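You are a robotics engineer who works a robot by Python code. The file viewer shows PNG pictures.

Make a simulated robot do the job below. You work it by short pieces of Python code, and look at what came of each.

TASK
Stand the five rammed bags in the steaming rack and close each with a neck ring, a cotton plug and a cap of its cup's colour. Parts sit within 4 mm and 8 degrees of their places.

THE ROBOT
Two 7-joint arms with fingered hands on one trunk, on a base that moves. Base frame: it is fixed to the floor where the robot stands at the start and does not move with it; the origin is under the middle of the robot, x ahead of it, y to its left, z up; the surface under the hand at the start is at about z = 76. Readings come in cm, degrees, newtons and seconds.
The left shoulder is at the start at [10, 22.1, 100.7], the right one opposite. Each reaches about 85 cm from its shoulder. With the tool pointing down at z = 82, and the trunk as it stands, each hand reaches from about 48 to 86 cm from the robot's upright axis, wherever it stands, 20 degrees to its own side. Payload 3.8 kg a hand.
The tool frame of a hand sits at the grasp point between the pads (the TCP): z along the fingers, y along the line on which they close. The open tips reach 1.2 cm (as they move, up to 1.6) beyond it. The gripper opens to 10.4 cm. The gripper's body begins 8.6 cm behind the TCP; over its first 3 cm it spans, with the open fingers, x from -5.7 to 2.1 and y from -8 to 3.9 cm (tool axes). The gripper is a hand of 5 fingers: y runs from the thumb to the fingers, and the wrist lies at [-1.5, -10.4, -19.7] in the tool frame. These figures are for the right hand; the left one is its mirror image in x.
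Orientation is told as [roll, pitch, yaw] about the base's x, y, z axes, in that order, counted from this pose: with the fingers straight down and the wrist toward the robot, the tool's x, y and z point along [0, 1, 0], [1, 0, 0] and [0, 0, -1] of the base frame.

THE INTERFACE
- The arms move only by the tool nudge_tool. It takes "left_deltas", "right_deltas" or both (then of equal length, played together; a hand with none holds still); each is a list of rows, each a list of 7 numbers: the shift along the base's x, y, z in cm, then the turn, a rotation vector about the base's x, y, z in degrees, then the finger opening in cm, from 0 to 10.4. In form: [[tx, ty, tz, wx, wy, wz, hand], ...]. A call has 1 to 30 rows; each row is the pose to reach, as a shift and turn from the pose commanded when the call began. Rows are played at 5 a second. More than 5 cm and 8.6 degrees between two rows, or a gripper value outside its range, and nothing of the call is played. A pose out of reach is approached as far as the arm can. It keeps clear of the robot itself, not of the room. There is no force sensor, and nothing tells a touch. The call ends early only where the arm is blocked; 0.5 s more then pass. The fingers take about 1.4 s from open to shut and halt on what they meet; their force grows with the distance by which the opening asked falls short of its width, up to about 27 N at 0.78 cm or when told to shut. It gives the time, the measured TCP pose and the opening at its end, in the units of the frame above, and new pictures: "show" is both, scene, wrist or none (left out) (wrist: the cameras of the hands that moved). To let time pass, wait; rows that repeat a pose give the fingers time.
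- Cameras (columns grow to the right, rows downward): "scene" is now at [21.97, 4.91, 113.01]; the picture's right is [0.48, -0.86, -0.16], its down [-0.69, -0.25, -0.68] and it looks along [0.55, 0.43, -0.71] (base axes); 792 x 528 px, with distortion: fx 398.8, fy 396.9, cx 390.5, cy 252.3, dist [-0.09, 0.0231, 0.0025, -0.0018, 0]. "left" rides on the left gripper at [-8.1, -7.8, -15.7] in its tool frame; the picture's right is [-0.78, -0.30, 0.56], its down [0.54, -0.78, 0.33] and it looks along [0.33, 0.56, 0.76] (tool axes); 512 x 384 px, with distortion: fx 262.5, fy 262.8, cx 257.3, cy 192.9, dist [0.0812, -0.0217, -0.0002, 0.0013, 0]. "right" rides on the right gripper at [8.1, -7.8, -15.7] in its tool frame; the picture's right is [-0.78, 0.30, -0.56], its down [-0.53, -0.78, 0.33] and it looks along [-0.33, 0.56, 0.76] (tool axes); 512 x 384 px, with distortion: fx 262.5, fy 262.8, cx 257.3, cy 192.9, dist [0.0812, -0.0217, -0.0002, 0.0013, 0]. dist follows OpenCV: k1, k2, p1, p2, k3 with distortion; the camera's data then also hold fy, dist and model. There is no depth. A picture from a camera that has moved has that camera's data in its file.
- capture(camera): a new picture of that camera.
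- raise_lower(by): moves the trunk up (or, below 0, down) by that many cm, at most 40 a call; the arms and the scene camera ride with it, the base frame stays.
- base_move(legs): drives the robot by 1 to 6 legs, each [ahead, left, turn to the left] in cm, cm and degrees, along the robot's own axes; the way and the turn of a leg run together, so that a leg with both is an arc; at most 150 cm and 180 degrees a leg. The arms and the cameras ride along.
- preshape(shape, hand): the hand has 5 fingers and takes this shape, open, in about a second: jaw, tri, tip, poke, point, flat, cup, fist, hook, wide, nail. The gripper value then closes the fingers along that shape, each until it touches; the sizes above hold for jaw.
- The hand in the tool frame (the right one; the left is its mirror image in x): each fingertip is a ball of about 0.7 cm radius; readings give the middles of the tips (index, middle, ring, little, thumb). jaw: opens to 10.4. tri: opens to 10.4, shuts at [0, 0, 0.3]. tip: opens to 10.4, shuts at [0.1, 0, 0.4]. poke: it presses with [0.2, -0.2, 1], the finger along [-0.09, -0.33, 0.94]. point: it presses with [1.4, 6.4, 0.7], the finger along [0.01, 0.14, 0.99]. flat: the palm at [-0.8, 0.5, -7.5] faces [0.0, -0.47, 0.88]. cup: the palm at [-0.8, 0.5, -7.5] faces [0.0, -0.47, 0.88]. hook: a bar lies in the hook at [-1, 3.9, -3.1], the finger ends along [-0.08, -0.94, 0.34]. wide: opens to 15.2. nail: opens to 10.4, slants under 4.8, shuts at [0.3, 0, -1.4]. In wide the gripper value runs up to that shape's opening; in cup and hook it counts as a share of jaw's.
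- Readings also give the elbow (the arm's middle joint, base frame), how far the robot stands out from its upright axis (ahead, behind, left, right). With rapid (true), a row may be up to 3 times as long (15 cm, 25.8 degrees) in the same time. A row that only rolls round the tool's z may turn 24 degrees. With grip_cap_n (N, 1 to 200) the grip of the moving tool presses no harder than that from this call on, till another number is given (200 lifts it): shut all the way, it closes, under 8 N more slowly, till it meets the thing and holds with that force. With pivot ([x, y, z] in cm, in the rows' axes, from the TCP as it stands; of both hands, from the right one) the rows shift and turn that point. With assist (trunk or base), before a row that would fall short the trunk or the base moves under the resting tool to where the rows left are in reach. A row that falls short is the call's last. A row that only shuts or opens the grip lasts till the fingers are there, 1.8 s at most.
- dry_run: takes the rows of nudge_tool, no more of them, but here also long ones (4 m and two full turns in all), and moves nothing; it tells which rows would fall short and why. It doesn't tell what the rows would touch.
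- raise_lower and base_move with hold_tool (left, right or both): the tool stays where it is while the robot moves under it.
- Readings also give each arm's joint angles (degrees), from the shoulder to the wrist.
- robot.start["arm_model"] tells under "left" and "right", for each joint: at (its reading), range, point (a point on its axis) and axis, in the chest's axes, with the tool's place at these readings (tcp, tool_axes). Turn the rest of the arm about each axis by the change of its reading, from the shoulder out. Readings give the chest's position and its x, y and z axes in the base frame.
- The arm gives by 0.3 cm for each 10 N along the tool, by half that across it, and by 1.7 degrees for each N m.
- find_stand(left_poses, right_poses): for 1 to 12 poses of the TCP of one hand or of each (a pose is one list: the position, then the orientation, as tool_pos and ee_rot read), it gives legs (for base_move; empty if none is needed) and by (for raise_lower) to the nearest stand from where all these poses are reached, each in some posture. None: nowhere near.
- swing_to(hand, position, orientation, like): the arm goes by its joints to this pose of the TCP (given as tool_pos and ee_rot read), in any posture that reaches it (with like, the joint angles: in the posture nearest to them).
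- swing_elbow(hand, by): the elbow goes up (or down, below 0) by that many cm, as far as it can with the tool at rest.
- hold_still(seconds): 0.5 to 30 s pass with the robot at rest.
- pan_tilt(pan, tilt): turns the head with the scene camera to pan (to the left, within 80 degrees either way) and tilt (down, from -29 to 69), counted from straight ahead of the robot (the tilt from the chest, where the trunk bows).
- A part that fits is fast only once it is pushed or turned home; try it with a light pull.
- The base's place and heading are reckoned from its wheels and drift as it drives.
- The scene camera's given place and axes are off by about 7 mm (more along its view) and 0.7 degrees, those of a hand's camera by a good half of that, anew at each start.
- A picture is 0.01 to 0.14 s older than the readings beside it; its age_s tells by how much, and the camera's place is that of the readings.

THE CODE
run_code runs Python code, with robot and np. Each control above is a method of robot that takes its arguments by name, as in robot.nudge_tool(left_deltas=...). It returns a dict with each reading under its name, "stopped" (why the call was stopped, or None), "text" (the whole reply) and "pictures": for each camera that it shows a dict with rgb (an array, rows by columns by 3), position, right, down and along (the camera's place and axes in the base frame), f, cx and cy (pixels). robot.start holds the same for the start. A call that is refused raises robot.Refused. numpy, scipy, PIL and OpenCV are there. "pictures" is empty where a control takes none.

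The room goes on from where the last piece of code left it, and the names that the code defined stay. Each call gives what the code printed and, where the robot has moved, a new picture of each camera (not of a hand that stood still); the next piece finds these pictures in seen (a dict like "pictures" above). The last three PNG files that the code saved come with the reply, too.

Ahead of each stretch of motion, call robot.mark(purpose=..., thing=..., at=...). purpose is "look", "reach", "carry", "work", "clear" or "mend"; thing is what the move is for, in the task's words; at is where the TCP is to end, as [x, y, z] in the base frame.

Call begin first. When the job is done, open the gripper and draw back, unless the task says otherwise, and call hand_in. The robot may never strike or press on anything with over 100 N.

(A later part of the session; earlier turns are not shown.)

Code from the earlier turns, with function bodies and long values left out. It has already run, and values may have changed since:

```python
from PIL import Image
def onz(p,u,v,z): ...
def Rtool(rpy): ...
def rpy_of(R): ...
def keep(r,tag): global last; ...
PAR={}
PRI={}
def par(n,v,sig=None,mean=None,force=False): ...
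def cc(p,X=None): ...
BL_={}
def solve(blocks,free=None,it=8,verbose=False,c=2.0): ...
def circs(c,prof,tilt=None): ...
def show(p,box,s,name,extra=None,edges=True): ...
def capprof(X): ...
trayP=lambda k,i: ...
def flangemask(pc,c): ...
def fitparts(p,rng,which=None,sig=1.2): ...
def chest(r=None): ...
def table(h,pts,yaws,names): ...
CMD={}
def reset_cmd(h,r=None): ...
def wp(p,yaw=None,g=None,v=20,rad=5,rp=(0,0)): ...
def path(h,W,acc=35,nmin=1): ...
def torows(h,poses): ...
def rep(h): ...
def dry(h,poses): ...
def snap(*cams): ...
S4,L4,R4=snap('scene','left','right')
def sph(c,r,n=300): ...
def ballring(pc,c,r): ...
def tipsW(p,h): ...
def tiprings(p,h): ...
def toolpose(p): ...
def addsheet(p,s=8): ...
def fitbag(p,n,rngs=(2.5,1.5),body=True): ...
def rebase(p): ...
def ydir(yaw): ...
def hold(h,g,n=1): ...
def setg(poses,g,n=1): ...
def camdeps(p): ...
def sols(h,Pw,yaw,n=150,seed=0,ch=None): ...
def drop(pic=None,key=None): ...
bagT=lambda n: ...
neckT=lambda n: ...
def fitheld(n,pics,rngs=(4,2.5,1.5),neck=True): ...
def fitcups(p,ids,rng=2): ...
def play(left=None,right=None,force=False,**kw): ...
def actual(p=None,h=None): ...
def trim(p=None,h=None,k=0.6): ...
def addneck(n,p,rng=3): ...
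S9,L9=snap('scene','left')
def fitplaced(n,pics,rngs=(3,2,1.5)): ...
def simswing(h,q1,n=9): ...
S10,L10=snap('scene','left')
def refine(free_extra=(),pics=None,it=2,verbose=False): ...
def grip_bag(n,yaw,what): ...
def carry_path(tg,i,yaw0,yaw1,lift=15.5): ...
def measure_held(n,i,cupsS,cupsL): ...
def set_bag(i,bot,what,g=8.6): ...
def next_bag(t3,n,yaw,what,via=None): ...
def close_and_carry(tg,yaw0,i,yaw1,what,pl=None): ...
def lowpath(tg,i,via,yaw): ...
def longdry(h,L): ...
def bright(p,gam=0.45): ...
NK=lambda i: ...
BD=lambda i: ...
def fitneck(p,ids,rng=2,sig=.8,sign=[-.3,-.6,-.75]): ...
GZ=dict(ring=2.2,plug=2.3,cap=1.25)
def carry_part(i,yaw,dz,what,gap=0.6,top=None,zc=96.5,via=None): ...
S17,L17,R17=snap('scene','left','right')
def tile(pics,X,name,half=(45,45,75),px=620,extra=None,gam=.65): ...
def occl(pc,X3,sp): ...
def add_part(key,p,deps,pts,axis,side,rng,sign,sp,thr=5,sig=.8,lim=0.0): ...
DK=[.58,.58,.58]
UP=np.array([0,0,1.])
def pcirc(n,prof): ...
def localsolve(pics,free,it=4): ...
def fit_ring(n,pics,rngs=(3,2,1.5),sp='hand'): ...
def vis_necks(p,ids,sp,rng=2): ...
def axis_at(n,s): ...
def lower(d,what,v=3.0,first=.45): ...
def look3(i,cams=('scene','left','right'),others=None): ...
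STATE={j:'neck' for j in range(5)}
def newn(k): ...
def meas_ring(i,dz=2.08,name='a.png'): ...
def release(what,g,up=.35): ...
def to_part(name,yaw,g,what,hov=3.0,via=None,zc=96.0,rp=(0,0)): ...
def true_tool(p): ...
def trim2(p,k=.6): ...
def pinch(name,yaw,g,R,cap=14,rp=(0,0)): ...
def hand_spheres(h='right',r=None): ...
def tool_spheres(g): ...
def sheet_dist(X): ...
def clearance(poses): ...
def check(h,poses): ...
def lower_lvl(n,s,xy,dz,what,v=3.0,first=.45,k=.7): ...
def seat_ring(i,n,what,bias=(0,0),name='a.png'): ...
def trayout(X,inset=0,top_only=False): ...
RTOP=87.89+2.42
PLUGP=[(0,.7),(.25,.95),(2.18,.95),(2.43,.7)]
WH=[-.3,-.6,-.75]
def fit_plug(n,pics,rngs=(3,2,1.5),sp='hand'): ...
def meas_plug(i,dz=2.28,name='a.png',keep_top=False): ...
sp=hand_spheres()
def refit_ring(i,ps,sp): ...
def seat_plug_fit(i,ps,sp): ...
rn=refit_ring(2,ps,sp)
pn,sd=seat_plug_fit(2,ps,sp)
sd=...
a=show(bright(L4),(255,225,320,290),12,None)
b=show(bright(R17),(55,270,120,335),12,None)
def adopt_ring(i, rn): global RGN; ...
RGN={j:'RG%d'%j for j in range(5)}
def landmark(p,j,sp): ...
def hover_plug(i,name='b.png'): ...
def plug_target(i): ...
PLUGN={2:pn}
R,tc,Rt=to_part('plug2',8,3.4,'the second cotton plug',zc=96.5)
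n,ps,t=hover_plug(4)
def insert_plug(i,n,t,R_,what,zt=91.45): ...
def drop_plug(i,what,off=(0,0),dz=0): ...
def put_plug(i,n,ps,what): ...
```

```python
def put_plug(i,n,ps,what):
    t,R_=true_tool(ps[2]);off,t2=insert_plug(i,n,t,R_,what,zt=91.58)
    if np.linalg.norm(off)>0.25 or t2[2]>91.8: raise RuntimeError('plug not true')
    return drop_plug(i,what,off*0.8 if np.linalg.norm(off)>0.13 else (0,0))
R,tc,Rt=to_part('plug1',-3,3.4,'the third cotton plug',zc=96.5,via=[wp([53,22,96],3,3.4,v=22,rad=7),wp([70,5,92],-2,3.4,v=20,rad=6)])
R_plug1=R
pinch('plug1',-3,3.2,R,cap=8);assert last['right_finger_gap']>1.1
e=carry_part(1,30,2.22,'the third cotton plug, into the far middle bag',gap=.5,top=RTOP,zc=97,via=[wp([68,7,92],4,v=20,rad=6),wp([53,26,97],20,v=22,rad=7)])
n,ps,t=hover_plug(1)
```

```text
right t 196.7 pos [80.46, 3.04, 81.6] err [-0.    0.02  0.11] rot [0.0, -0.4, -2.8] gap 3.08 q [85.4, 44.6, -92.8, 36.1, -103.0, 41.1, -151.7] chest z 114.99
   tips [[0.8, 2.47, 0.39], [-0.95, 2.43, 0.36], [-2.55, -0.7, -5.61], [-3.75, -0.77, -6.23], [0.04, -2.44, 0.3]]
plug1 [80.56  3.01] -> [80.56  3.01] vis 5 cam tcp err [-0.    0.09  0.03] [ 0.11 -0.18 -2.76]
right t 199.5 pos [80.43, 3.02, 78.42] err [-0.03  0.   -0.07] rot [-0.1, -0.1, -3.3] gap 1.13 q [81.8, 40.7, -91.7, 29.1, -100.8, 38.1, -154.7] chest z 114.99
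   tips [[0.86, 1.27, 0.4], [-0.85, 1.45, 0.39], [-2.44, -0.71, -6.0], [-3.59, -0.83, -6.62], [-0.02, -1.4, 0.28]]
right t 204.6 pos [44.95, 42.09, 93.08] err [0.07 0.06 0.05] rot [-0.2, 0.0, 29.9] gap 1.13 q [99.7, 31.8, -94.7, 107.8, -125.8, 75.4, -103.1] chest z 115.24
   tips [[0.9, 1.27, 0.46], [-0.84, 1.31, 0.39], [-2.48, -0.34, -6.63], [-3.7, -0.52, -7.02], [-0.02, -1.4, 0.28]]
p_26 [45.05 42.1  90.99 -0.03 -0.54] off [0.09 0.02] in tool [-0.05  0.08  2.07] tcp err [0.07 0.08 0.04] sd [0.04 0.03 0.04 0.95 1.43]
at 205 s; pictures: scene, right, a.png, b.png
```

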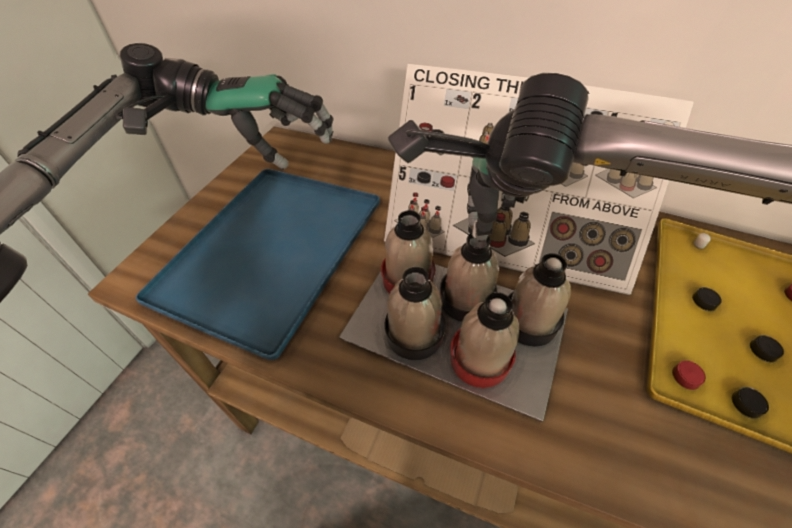

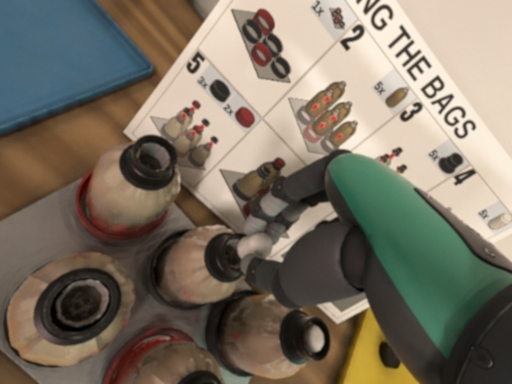

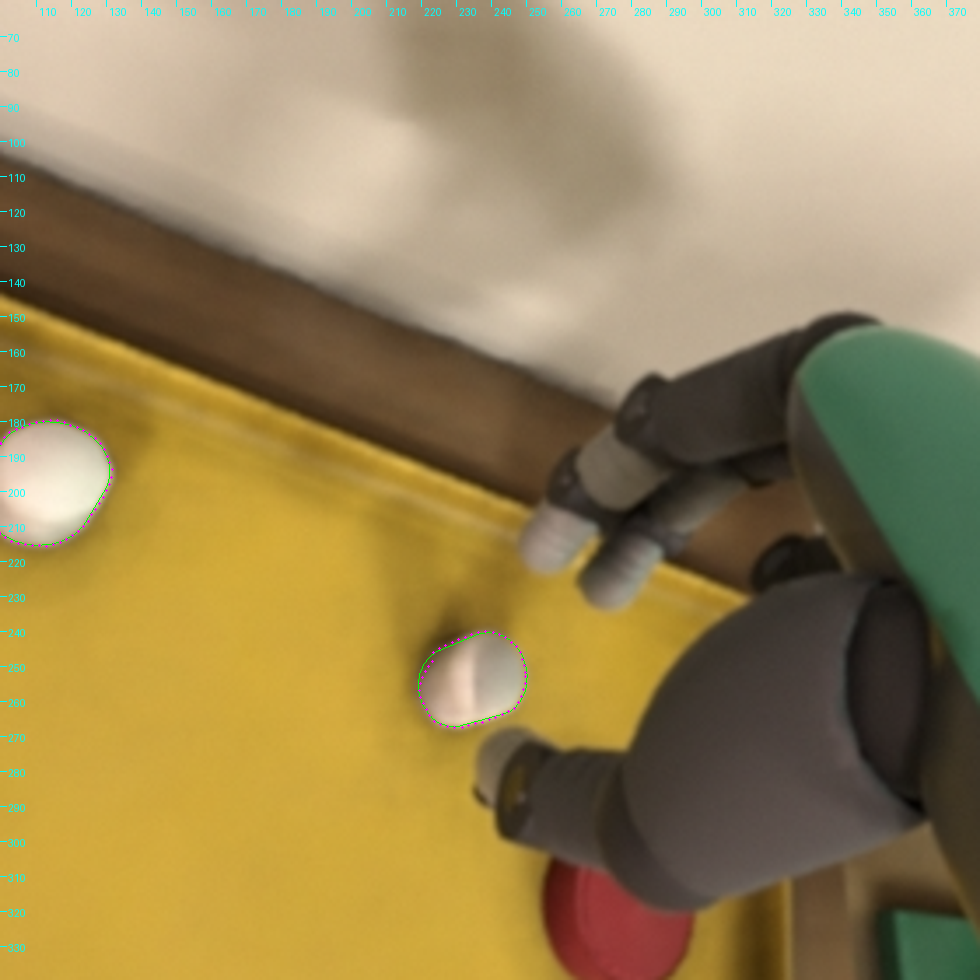

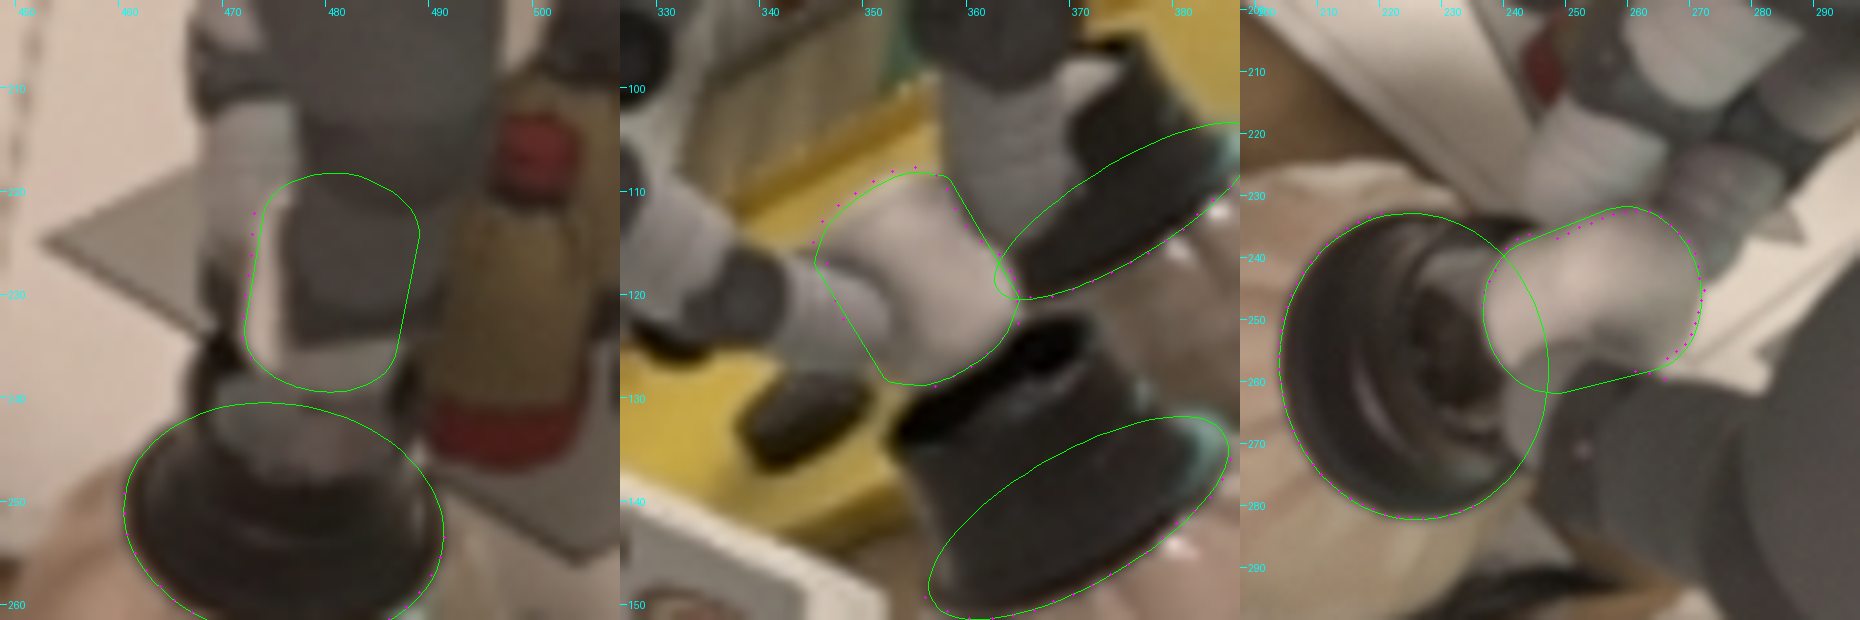

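```python
z=put_plug(1,n,ps,'the third cotton plug, pushed into the neck')
def longdry2(h,L):
    poses=[(np.array(p[:3],float),Rtool(p[3:6]),3.2) for p in L]
    return robot.dry_run(**{h+'_deltas':torows(h,poses)})['text'].split('\n')[0][:110],clearance(poses[-1:])
for rpy in([0,0,0],[0,0,5],[0,0,10],[5,0,0],[8,0,0],[8,-4,5],[0,-5,10],[5,-5,8],[0,-5,15]):
    print(rpy,longdry2('right',[[45,42,96,0,0,30],[53,24,96,0,0,15],[70,9,92,*rpy],[*PAR['plug0'],85,*rpy],[*PAR['plug0'],78.3,*rpy]]))
print('table back edge',[onz(cc(R_plug1),*a,76) for a in((100,103),(275,173))])
```

```text
right t 205.7 pos [44.88, 42.09, 91.77] err [0.09 0.08 0.23] rot [-0.2, 0.0, 29.9] gap 1.13 q [98.5, 31.7, -95.7, 107.9, -127.6, 74.5, -102.1] chest z 115.24
   tips [[0.9, 1.27, 0.46], [-0.84, 1.31, 0.39], [-2.48, -0.34, -6.63], [-3.7, -0.52, -7.02], [-0.02, -1.4, 0.28]]
foot [44.97 42.05 89.6 ] off [ 0.01 -0.03] tcp err [0.08 0.05 0.13]
ring [45.03 42.18 87.91 -0.27 -0.14] plug [45.   42.16 87.98  0.1  -0.07] neck [44.97 42.08] cup [44.98 42.25]
[0, 0, 0] ('every row is in reach', (0.2, 0, [8.5, -8.5, -16.6, 2.5]))
[0, 0, 5] ('every row is in reach', (0.9, 0, [8.5, -8.5, -16.6, 2.5]))
[0, 0, 10] ('every row is in reach', (1.7, 0, [8.5, -8.5, -16.6, 2.5]))
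[5, 0, 0] ('every row is in reach', (1.7, 0, [8.5, -8.5, -16.6, 2.5]))
[8, 0, 0] ('every row is in reach', (2.7, 0, [8.5, -8.5, -16.6, 2.5]))
[8, -4, 5] ('every row is in reach', (3.5, 0, [8.5, -8.5, -16.6, 2.5]))
[0, -5, 10] ('every row is in reach', (2.0, 0, [8.5, -8.5, -16.6, 2.5]))
[5, -5, 8] ('every row is in reach', (3.1, 0, [8.5, -8.5, -16.6, 2.5]))
[0, -5, 15] ('every row is in reach', (3.0, 0, [8.5, -8.5, -16.6, 2.5]))
table back edge [array([87.52, 17.82, 76.  ]), array([91.96,  0.62, 76.  ])]
at 208 s; pictures: scene, right, b.png, a.png
```

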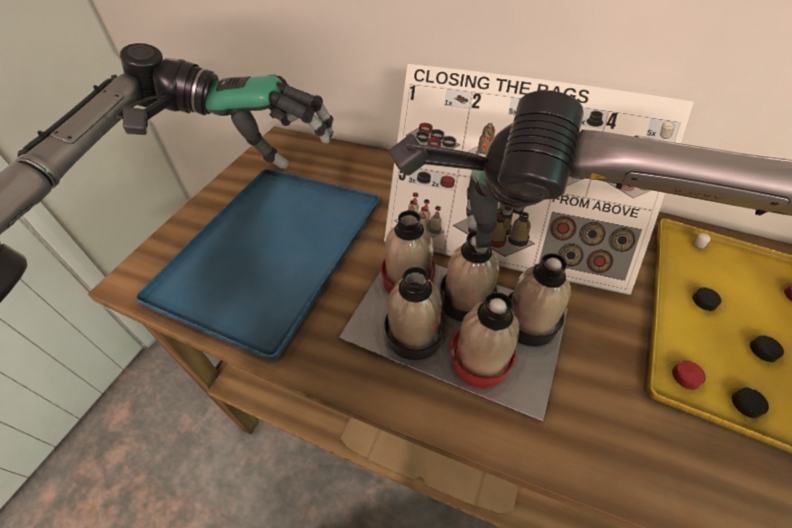

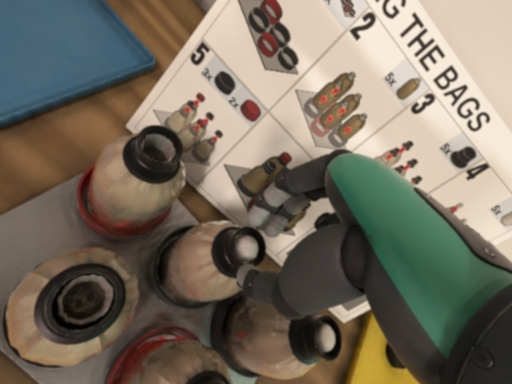

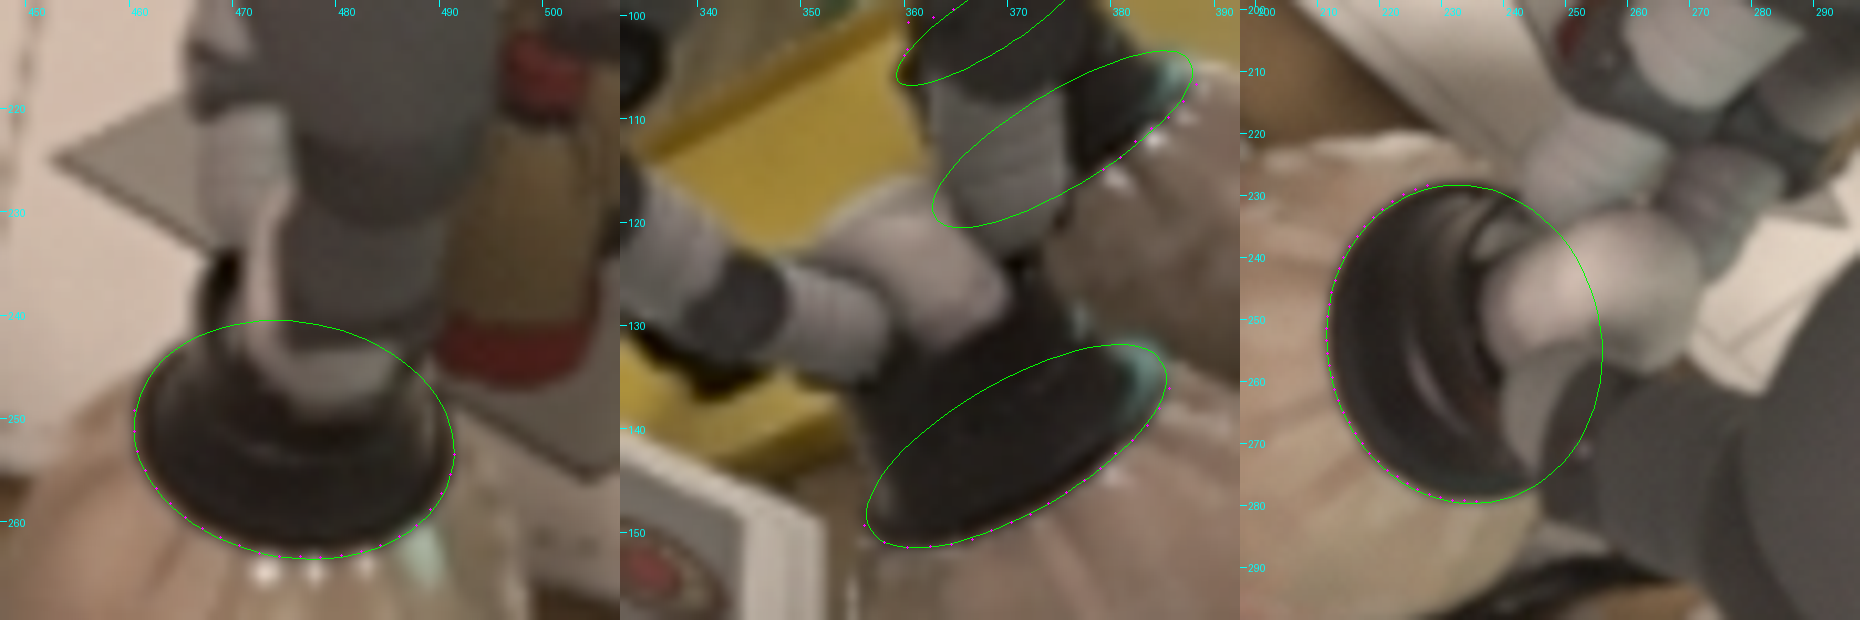

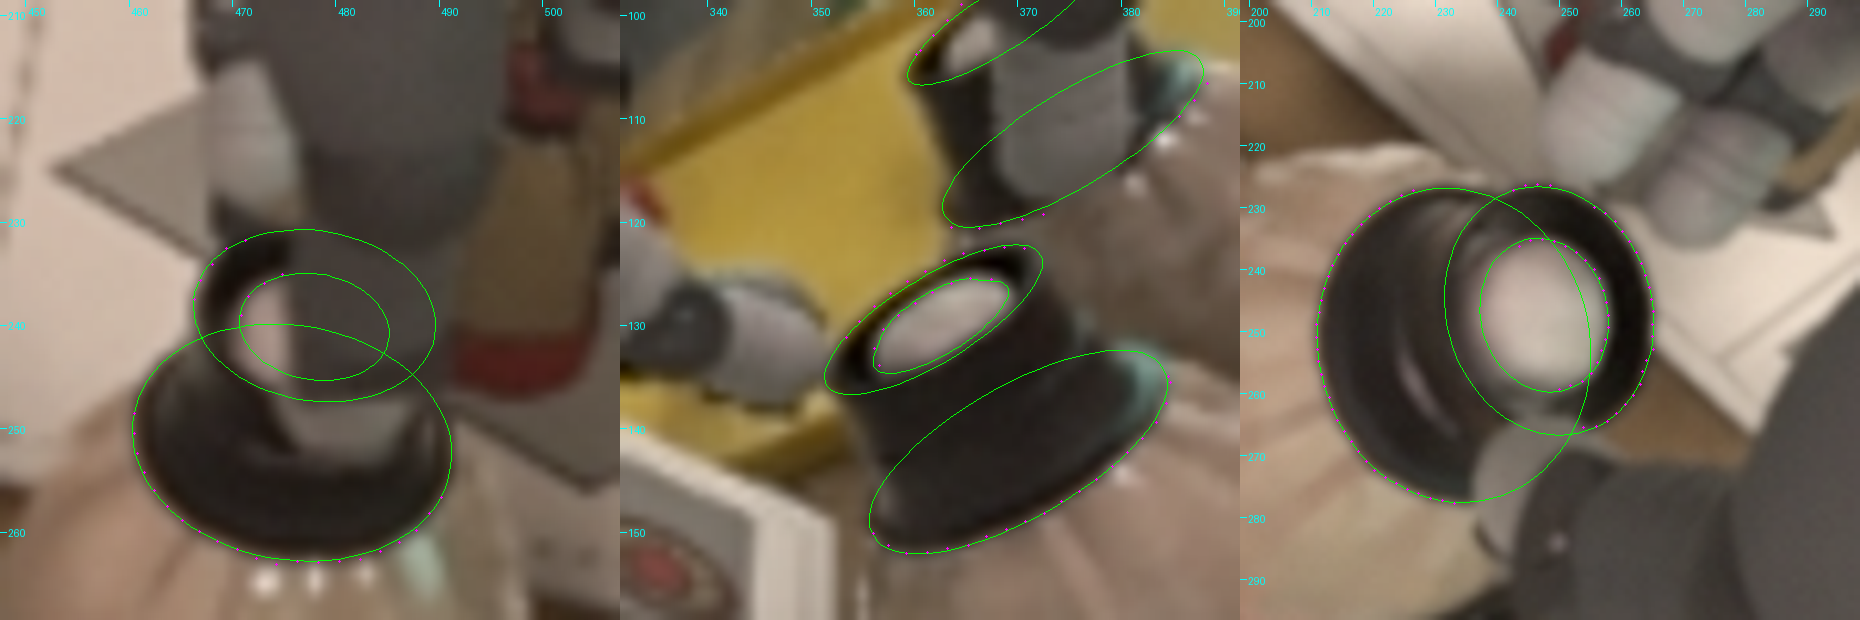

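```python
def carry_part(i,yaw,dz,what,gap=0.6,top=None,zc=96.5,via=None,rp=(0,0),xy=None):
    p0=CMD['right']['p'].copy();zt=(top or PAR['neckZ'][0])+gap+dz
    e=np.r_[PAR['N%d'%i] if xy is None else xy,zt]-0.12*ydir(yaw)
    robot.mark(purpose="carry",thing=what,at=[e[0],e[1],zt-gap-1.2])
    d=e[:2]-p0[:2];L=np.linalg.norm(d);d/=L
    W=[wp(p0+[0,0,7],v=14,rad=4,rp=rp)]+(via or [wp([*(e[:2]-d*min(20,L*.55)),zc],yaw-(yaw-rpy_of(CMD['right']['R'])[2])*.45,v=22,rad=10,rp=rp)])+[wp([*e[:2],zc],yaw,v=20,rad=2.5,rp=rp),wp(e+[0,0,1.2],yaw,v=8,rad=.3,rp=rp),wp(e,yaw,v=4,rp=rp)]
    play(right=path('right',W,acc=32));return e
def hover_plug(i,name='b.png'):
    old=STATE[i];STATE[i]='busy';ps=look3(-1);STATE[i]=old;localsolve(ps,[]);t,R_=true_tool(ps[2]);n=newn('p');par(n,[*(t+R_@[0,.14,.4]-[0,0,1.85]),0,0],[.2,.2,.2,2.5,2.5],force=True)
    sd=fit_plug(n,ps);print(n,PAR[n],'off',axis_at(n,.3)[:2]-plug_target(i),'in tool',R_.T@(PAR[n][:3]-t),'tcp err',t-CMD['right']['p'],'sd',sd)
    tile(ps,t-[0,0,1.5],name,half=(30,30,50),gam=.8);return n,ps,t
GZ['plug']=2.26;RP=(4,-3)
R,tc,Rt=to_part('plug0',8,3.3,'the fourth cotton plug',zc=96.5,rp=RP,via=[wp([53,25,96],18,3.3,v=22,rad=7),wp([70,10,92],9,3.3,v=20,rad=6,rp=RP)])
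```

```text
sheet clearance (3.7, 20, [8.5, -8.5, -16.6, 2.5])
right t 212.3 pos [80.2, 12.89, 81.6] err [ 0.01 -0.19  0.03] rot [3.7, -2.9, 8.1] gap 3.12 q [84.2, 39.4, -90.3, 37.8, -100.6, 36.8, -157.2] chest z 115.13
   tips [[0.93, 2.24, 0.34], [-0.75, 2.35, 0.39], [-2.51, -0.76, -5.46], [-3.7, -0.82, -6.12], [0.01, -2.42, 0.37]]
plug0 [80.29 13.09] -> [80.29 13.09] vis 4 cam tcp err [-0.09 -0.1   0.1 ] [ 3.72 -2.89  8.15]
at 212 s; pictures: scene, right, a.png
```

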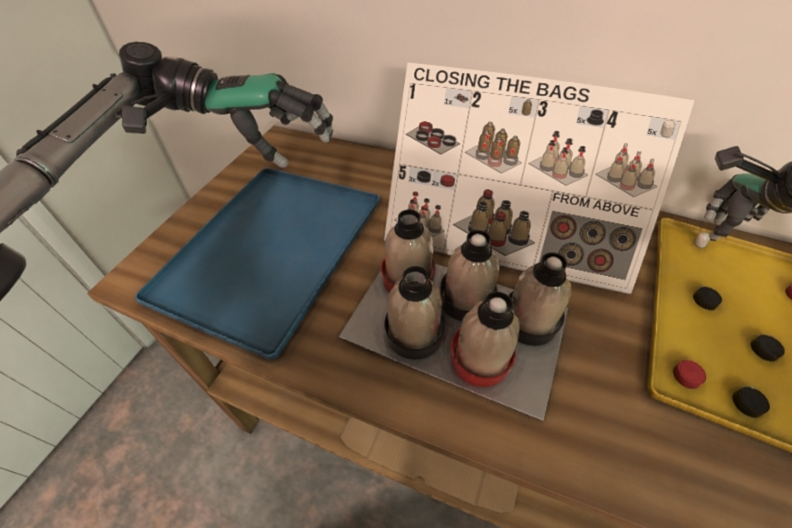

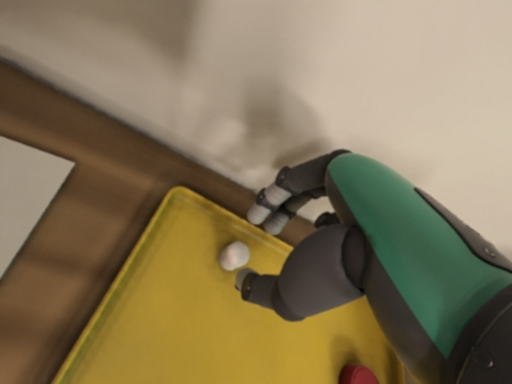

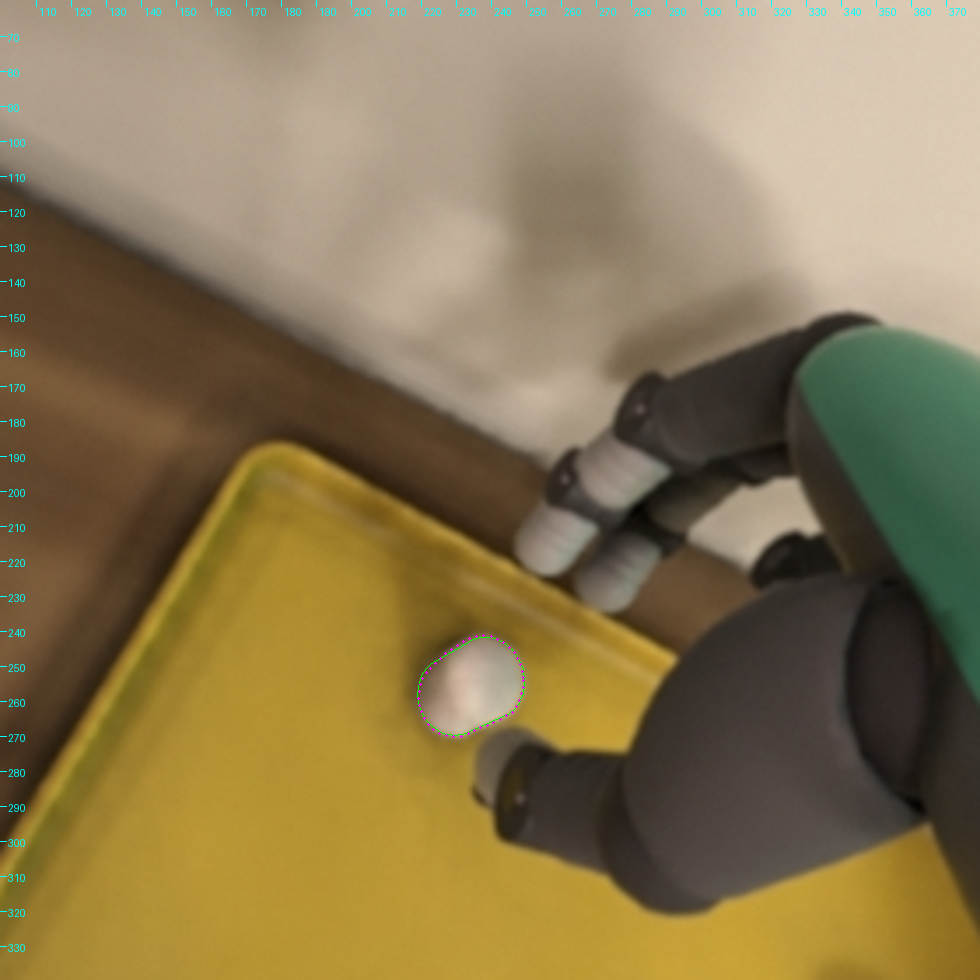

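```python
pinch('plug0',8,3.0,R,cap=8,rp=RP);assert last['right_finger_gap']>1.0
e=carry_part(3,25,2.26,'the fourth cotton plug, into the near left bag',gap=.5,top=RTOP,zc=97,rp=RP,via=[wp([68,10,92],10,v=20,rad=6,rp=RP),wp([52,26,97],18,v=22,rad=7,rp=RP)])
n,ps,t=hover_plug(3)
```

```text
sheet clearance (2.8, 3, [8.5, -8.5, -16.6, 2.5])
sheet clearance (2.8, 0, [8.5, -8.5, -16.6, 2.5])
right t 214.8 pos [80.26, 13.09, 78.53] err [ 0.07  0.02 -0.04] rot [4.0, -3.0, 7.8] gap 1.22 q [80.8, 35.4, -89.1, 31.1, -98.4, 33.5, -160.6] chest z 115.13
   tips [[0.86, 1.25, 0.39], [-0.84, 1.48, 0.36], [-2.45, -0.7, -5.9], [-3.63, -0.78, -6.5], [-0.05, -1.35, 0.36]]
sheet clearance (3.0, 0, [8.5, -8.5, -16.6, 2.5])
right t 220.2 pos [34.96, 45.49, 92.87] err [-0.07  0.12 -0.2 ] rot [4.1, -3.0, 24.7] gap 1.09 q [100.9, 21.4, -96.2, 116.6, -130.3, 85.6, -79.9] chest z 114.94
   tips [[0.94, 1.13, 0.4], [-0.91, 1.49, 0.33], [-2.57, -0.44, -6.53], [-3.66, -0.61, -6.9], [0.0, -1.34, 0.37]]
p_29 [35.27 45.48 90.72  4.    1.69] off [0.16 0.05] in tool [-0.22  0.15  2.33] tcp err [-0.03  0.06 -0.01] sd [0.04 0.04 0.03 1.28 1.21]
at 220 s; pictures: scene, right, b.png
```

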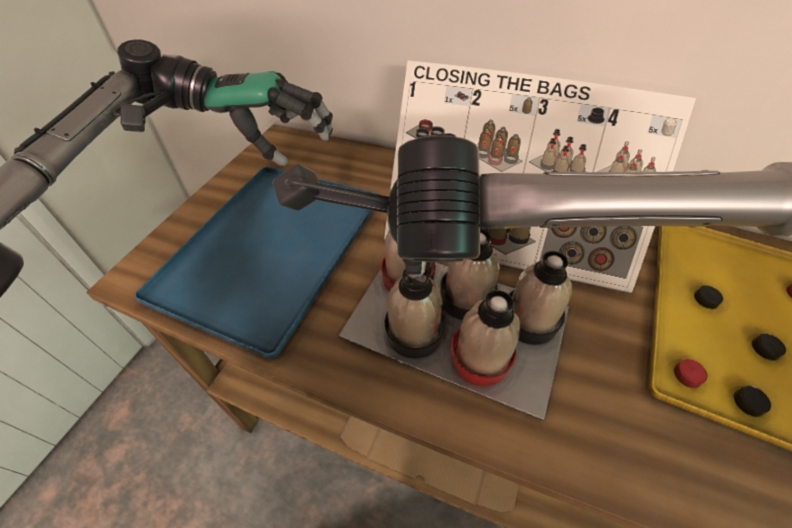

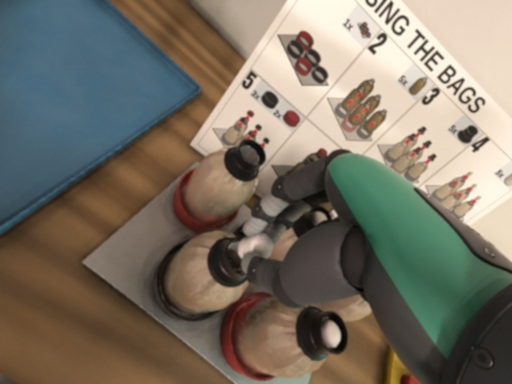

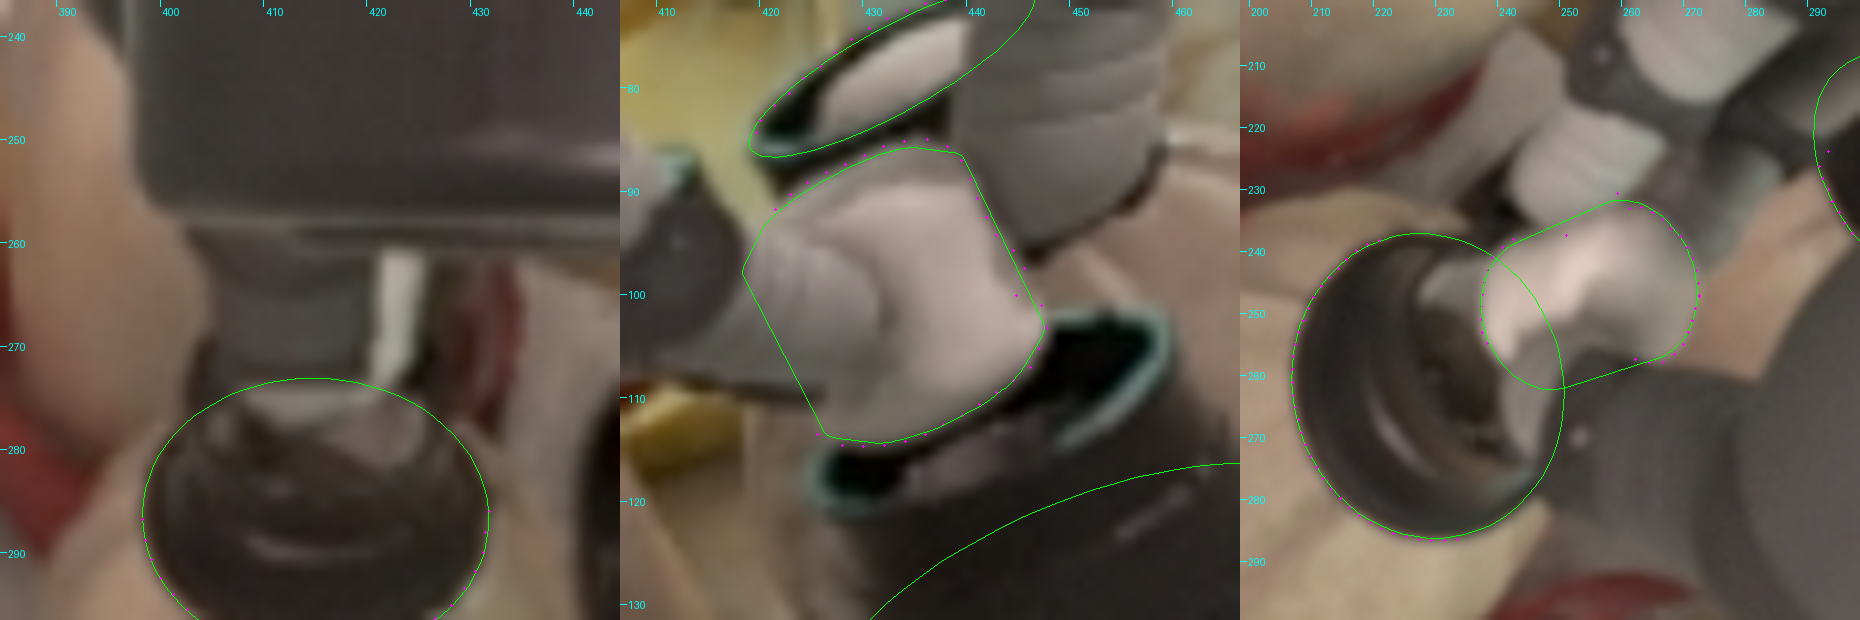

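```python
z=put_plug(3,n,ps,'the fourth cotton plug, pushed into the neck')
def rim_pts():
    out=[]
    for ins in(0.05,0.2,0.35):
        q=trayout(PAR,ins,True);q=np.vstack([np.linspace(u,v,int(np.linalg.norm(u-v)/.1)+2) for u,v in zip(q,np.roll(q,-1,0))]);q[:,2]=PAR['tray'][5]-(0.0 if ins==0.2 else .08);out.append(q)
    return np.vstack(out)
RIM=rim_pts()
def tipballs(g):
    y=g/2+0.7
    return np.array([[0,-y-.1,.55,.78],[0,-y-.8,-.1,.85],[0,-y-1.4,-.8,1.0]]+[[x,y+d,z,r] for x in(.87,-.87) for d,z,r in((-.1,.58,.72),(.6,0,.75),(1.3,-.8,.85))])
def rimclear(p,rpy,g):
    b=tipballs(g);X=p+b[:,:3]@Rtool(rpy).T;near=RIM[np.linalg.norm(RIM-p,axis=1)<8]
    return (np.linalg.norm(X[:,None]-near[None],axis=2).min(1)-b[:,3]).min()
for yaw in(-40,-20,0,10,20,30,40,50,60,75,99):
    p=np.r_[PAR['plug4'],78.6]-0.1*ydir(yaw)
    print(yaw,[round(min(rimclear(p,[0,pt,yaw],g) for g in(1.4,2.0,2.7)),2) for pt in(0,5,8)],longdry2('right',[[35,45,96,0,0,25],[45,10,96,0,0,yaw*.7],[*p[:2],85,0,5,yaw],[*p[:2],78.4,0,5,yaw]])[0][:100])
```

```text
right t 221.5 pos [34.96, 45.4, 91.74] err [0.12 0.02 0.15] rot [2.0, -3.3, 24.9] gap 1.1 q [100.4, 19.7, -98.0, 115.5, -131.7, 86.4, -79.6] chest z 114.95
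   tips [[0.93, 1.07, 0.27], [-0.91, 1.49, 0.33], [-2.57, -0.44, -6.53], [-3.66, -0.61, -6.9], [0.0, -1.34, 0.37]]
foot [35.24 45.42 89.37] off [0.12 0.01] tcp err [0.08 0.05 0.11]
ring [35.08 45.42 87.89  0.02  0.42] plug [35.11 45.45 87.98  0.13 -0.26] neck [35.14 45.42] cup [35.2  45.46]
-40 [np.float64(-0.22), np.float64(-0.37), np.float64(-0.44)] every row is in reach
-20 [np.float64(-0.25), np.float64(-0.23), np.float64(-0.29)] every row is in reach
0 [np.float64(-0.25), np.float64(-0.12), np.float64(-0.04)] right hand would fall short: row 2 (row 2: joint 4 at its end (1 is at the shoulder); short by 6.8 c
10 [np.float64(-0.25), np.float64(-0.12), np.float64(-0.04)] right hand would fall short: row 2 (row 2: joint 4 at its end (1 is at the shoulder); short by 7.9 c
20 [np.float64(-0.24), np.float64(-0.12), np.float64(-0.04)] right hand would fall short: row 2 (row 2: joint 4 at its end (1 is at the shoulder); short by 8.9 c
30 [np.float64(-0.24), np.float64(-0.11), np.float64(-0.03)] right hand would fall short: row 2, 3, 4 (row 2: joint 4 at its end (1 is at the shoulder); short by
40 [np.float64(-0.25), np.float64(-0.09), np.float64(-0.01)] right hand would fall short: row 3, 4 (row 3: joint 7 at its end (1 is at the shoulder); short by 11
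50 [np.float64(-0.25), np.float64(-0.07), np.float64(0.02)] right hand would fall short: row 3, 4 (row 3: joint 7 at its end (1 is at the shoulder); short by 16
60 [np.float64(-0.25), np.float64(-0.06), np.float64(0.05)] right hand would fall short: row 3, 4 (row 3: joint 7 at its end (1 is at the shoulder); short by 20
75 [np.float64(-0.25), np.float64(-0.06), np.float64(0.05)] right hand would fall short: row 2, 3, 4 (row 2: joint 7 at its end (1 is at the shoulder); short by
99 [np.float64(-0.23), np.float64(-0.08), np.float64(-0.01)] right hand would fall short: row 2, 3, 4 (row 2: joint 7 at its end (1 is at the shoulder); short by
at 223 s; pictures: scene, right, b.png, a.png
```

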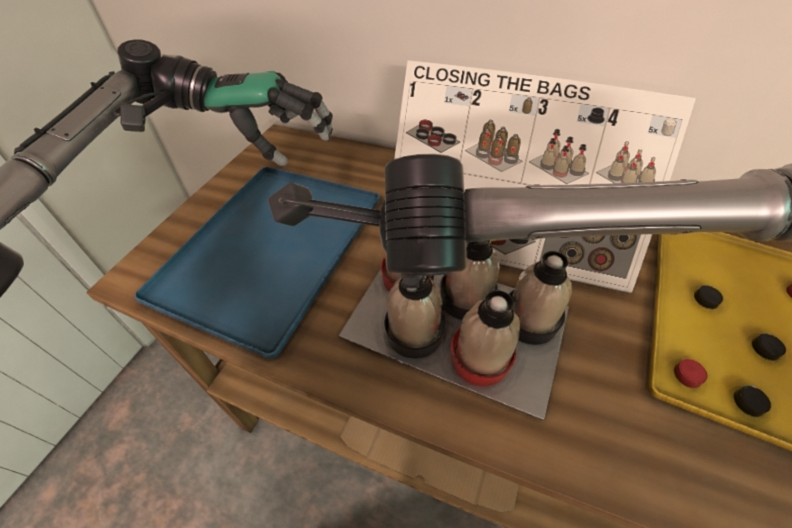

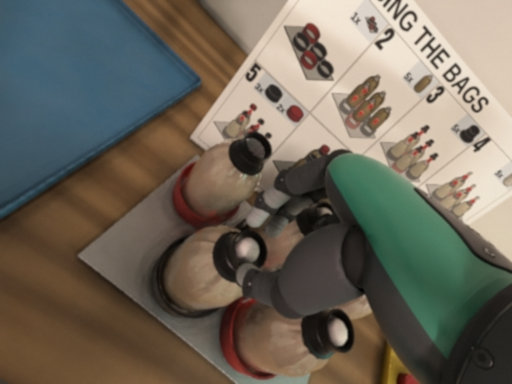

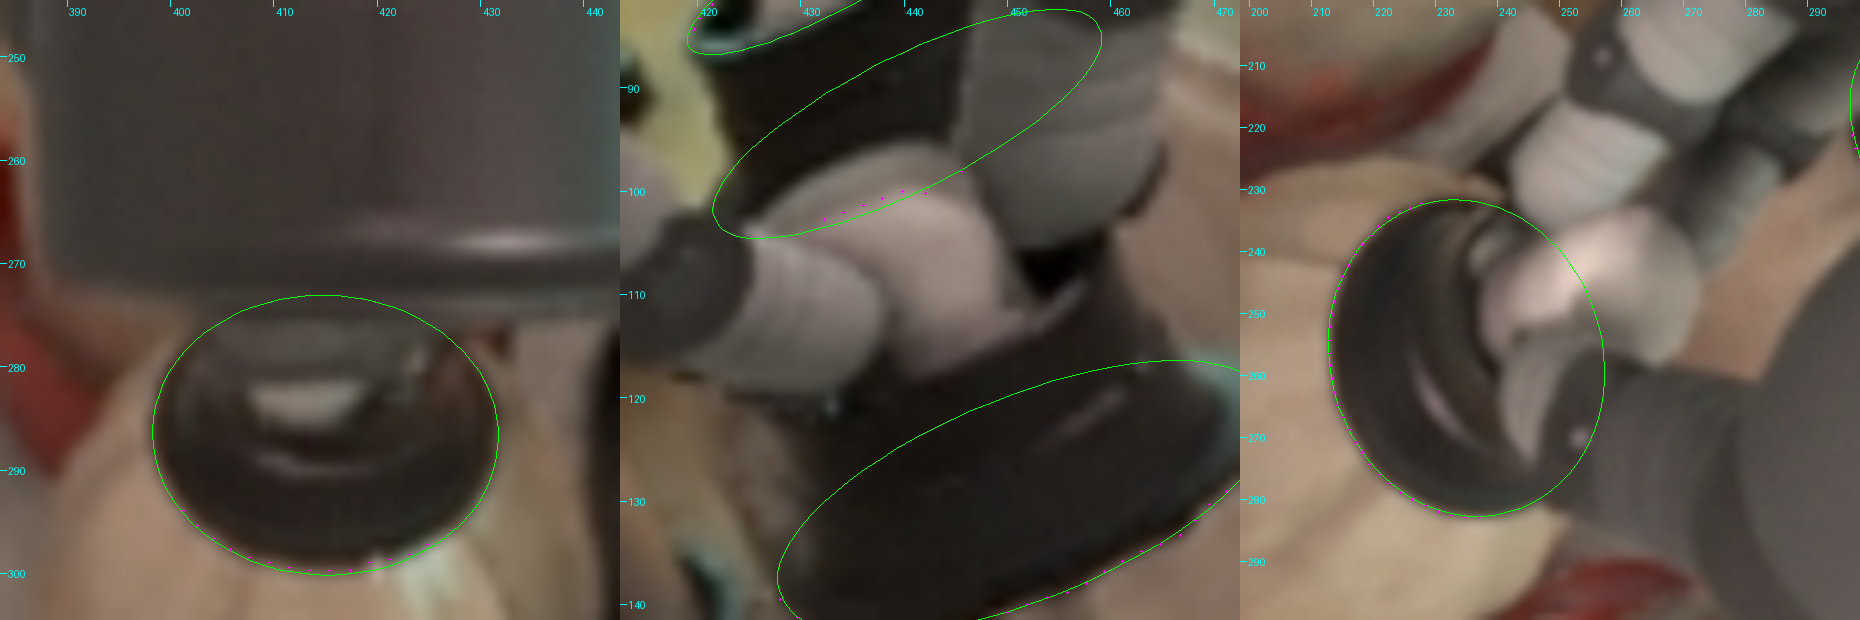

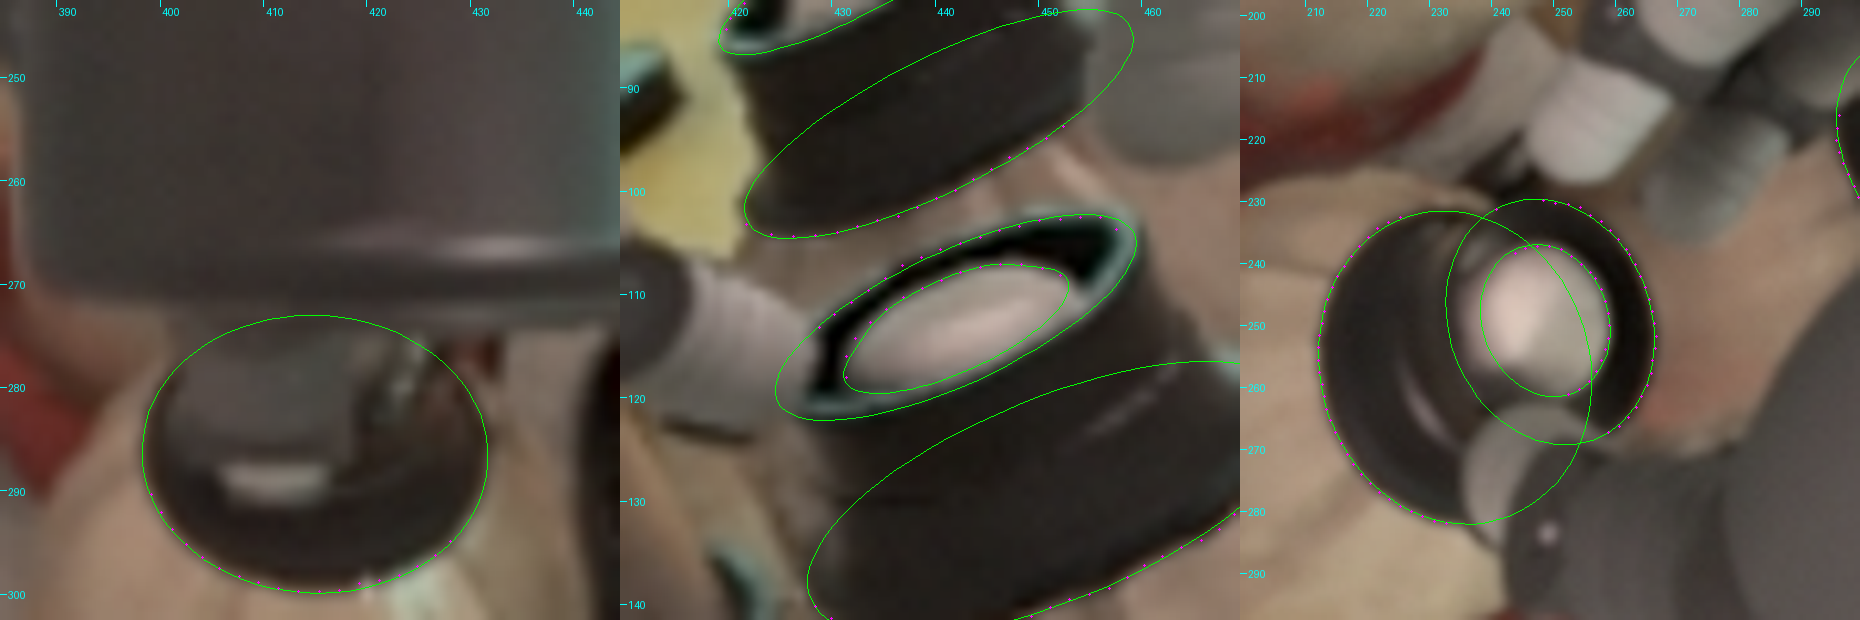

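```python
GZ['plug']=2.37;RP=(0,4)
R,tc,Rt=to_part('plug4',3,3.0,'the fifth cotton plug',zc=96.3,rp=RP,via=[wp([49,26,96],14,3.0,v=22,rad=7),wp([54,4,91],5,3.0,v=20,rad=7,rp=RP)])
q=RIM[np.linalg.norm(RIM-np.r_[PAR['plug4'],77.4],axis=1)<6][::4]
show(R,(170,190,330,340),6,'a.png',extra=[q])
```

```text
right t 228.4 pos [50.92, -10.58, 81.65] err [-0.15 -0.04 -0.03] rot [0.4, 3.9, 3.2] gap 2.75 q [95.1, 112.9, -110.1, 116.9, -121.6, 41.0, -139.7] chest z 115.24
   tips [[0.86, 2.07, 0.47], [-0.91, 2.14, 0.42], [-2.48, -0.71, -5.48], [-3.59, -0.76, -6.18], [-0.04, -2.33, 0.34]]
plug4 [ 51.17 -10.53] -> [ 51.15 -10.52] vis 6 cam tcp err [-0.17  0.06 -0.02] [0.51 3.87 3.19]
at 228 s; pictures: scene, right, a.png
```

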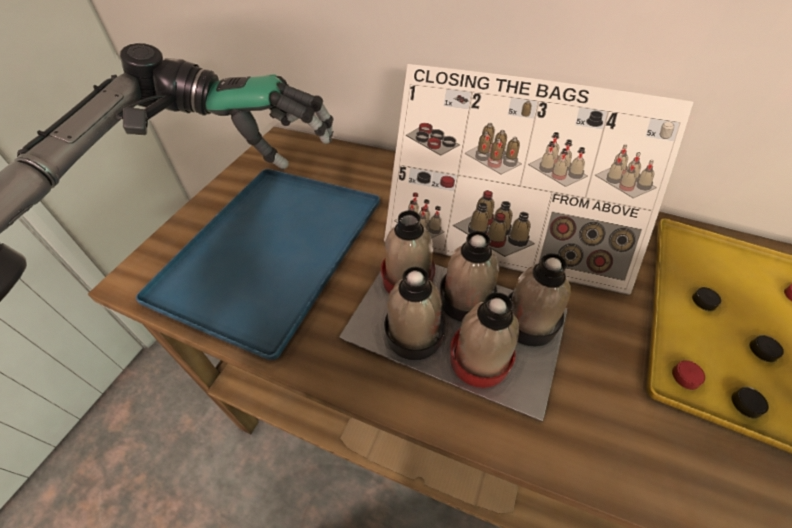

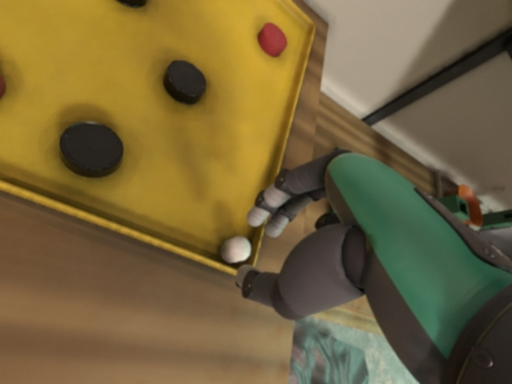

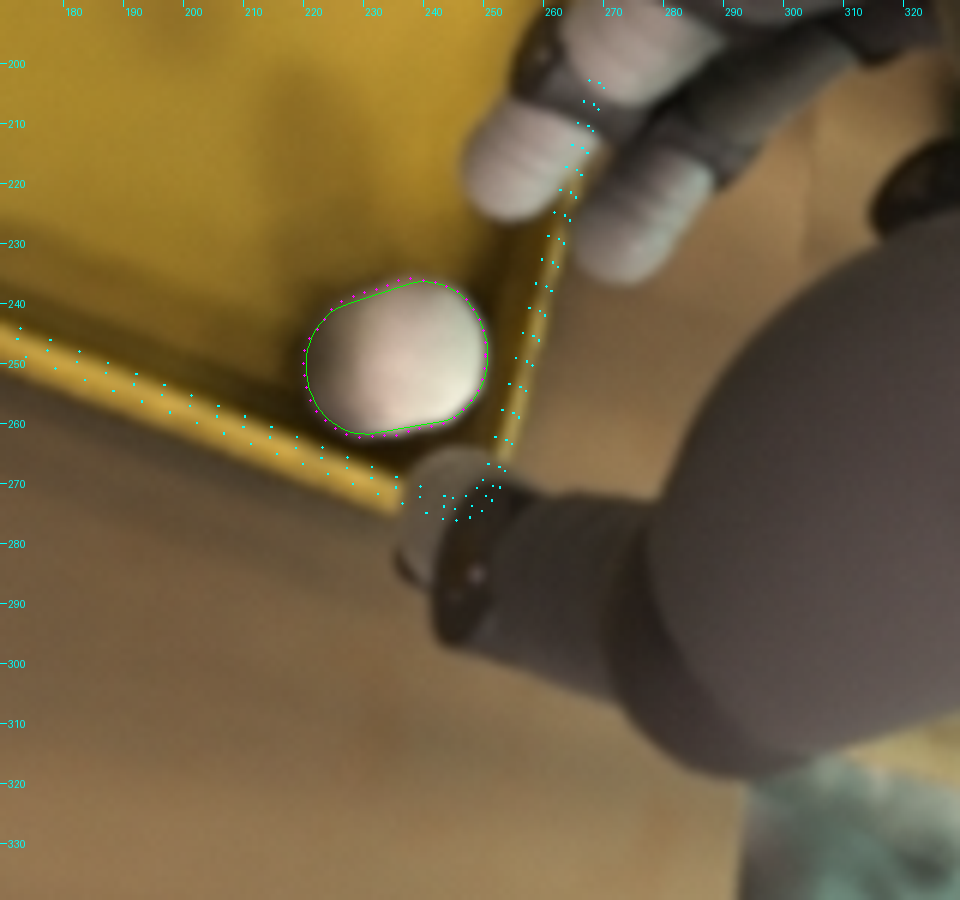

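```python
pinch('plug4',3,2.8,R,cap=8,rp=RP)
R2_=snap('right')
for rng in(3,1.5): fitparts(R2_,rng,which=['cap4','cap2','cap0'],sig=1.5)
localsolve([R2_],[]);print(true_tool(R2_)[0],actual(R2_))
show(bright(R2_,.8),(200,180,320,300),8,'a.png',extra=[trayP('plug',4)(PAR)[::2],q])
```

```text
right t 231.1 pos [51.01, -10.48, 78.68] err [-0.04  0.04  0.  ] rot [0.0, 4.1, 2.8] gap 1.08 q [96.7, 110.0, -116.4, 114.3, -127.1, 37.9, -134.7] chest z 115.32
   tips [[1.05, 1.15, 0.4], [-0.95, 1.41, 0.42], [-2.51, -0.67, -6.06], [-3.65, -0.74, -6.67], [-0.03, -1.4, 0.3]]
[ 51.   -10.37  78.79] (array([ 51.05, -10.42,  78.75]), array([0.01, 4.07, 2.84]))
at 231 s; pictures: scene, right, a.png
```

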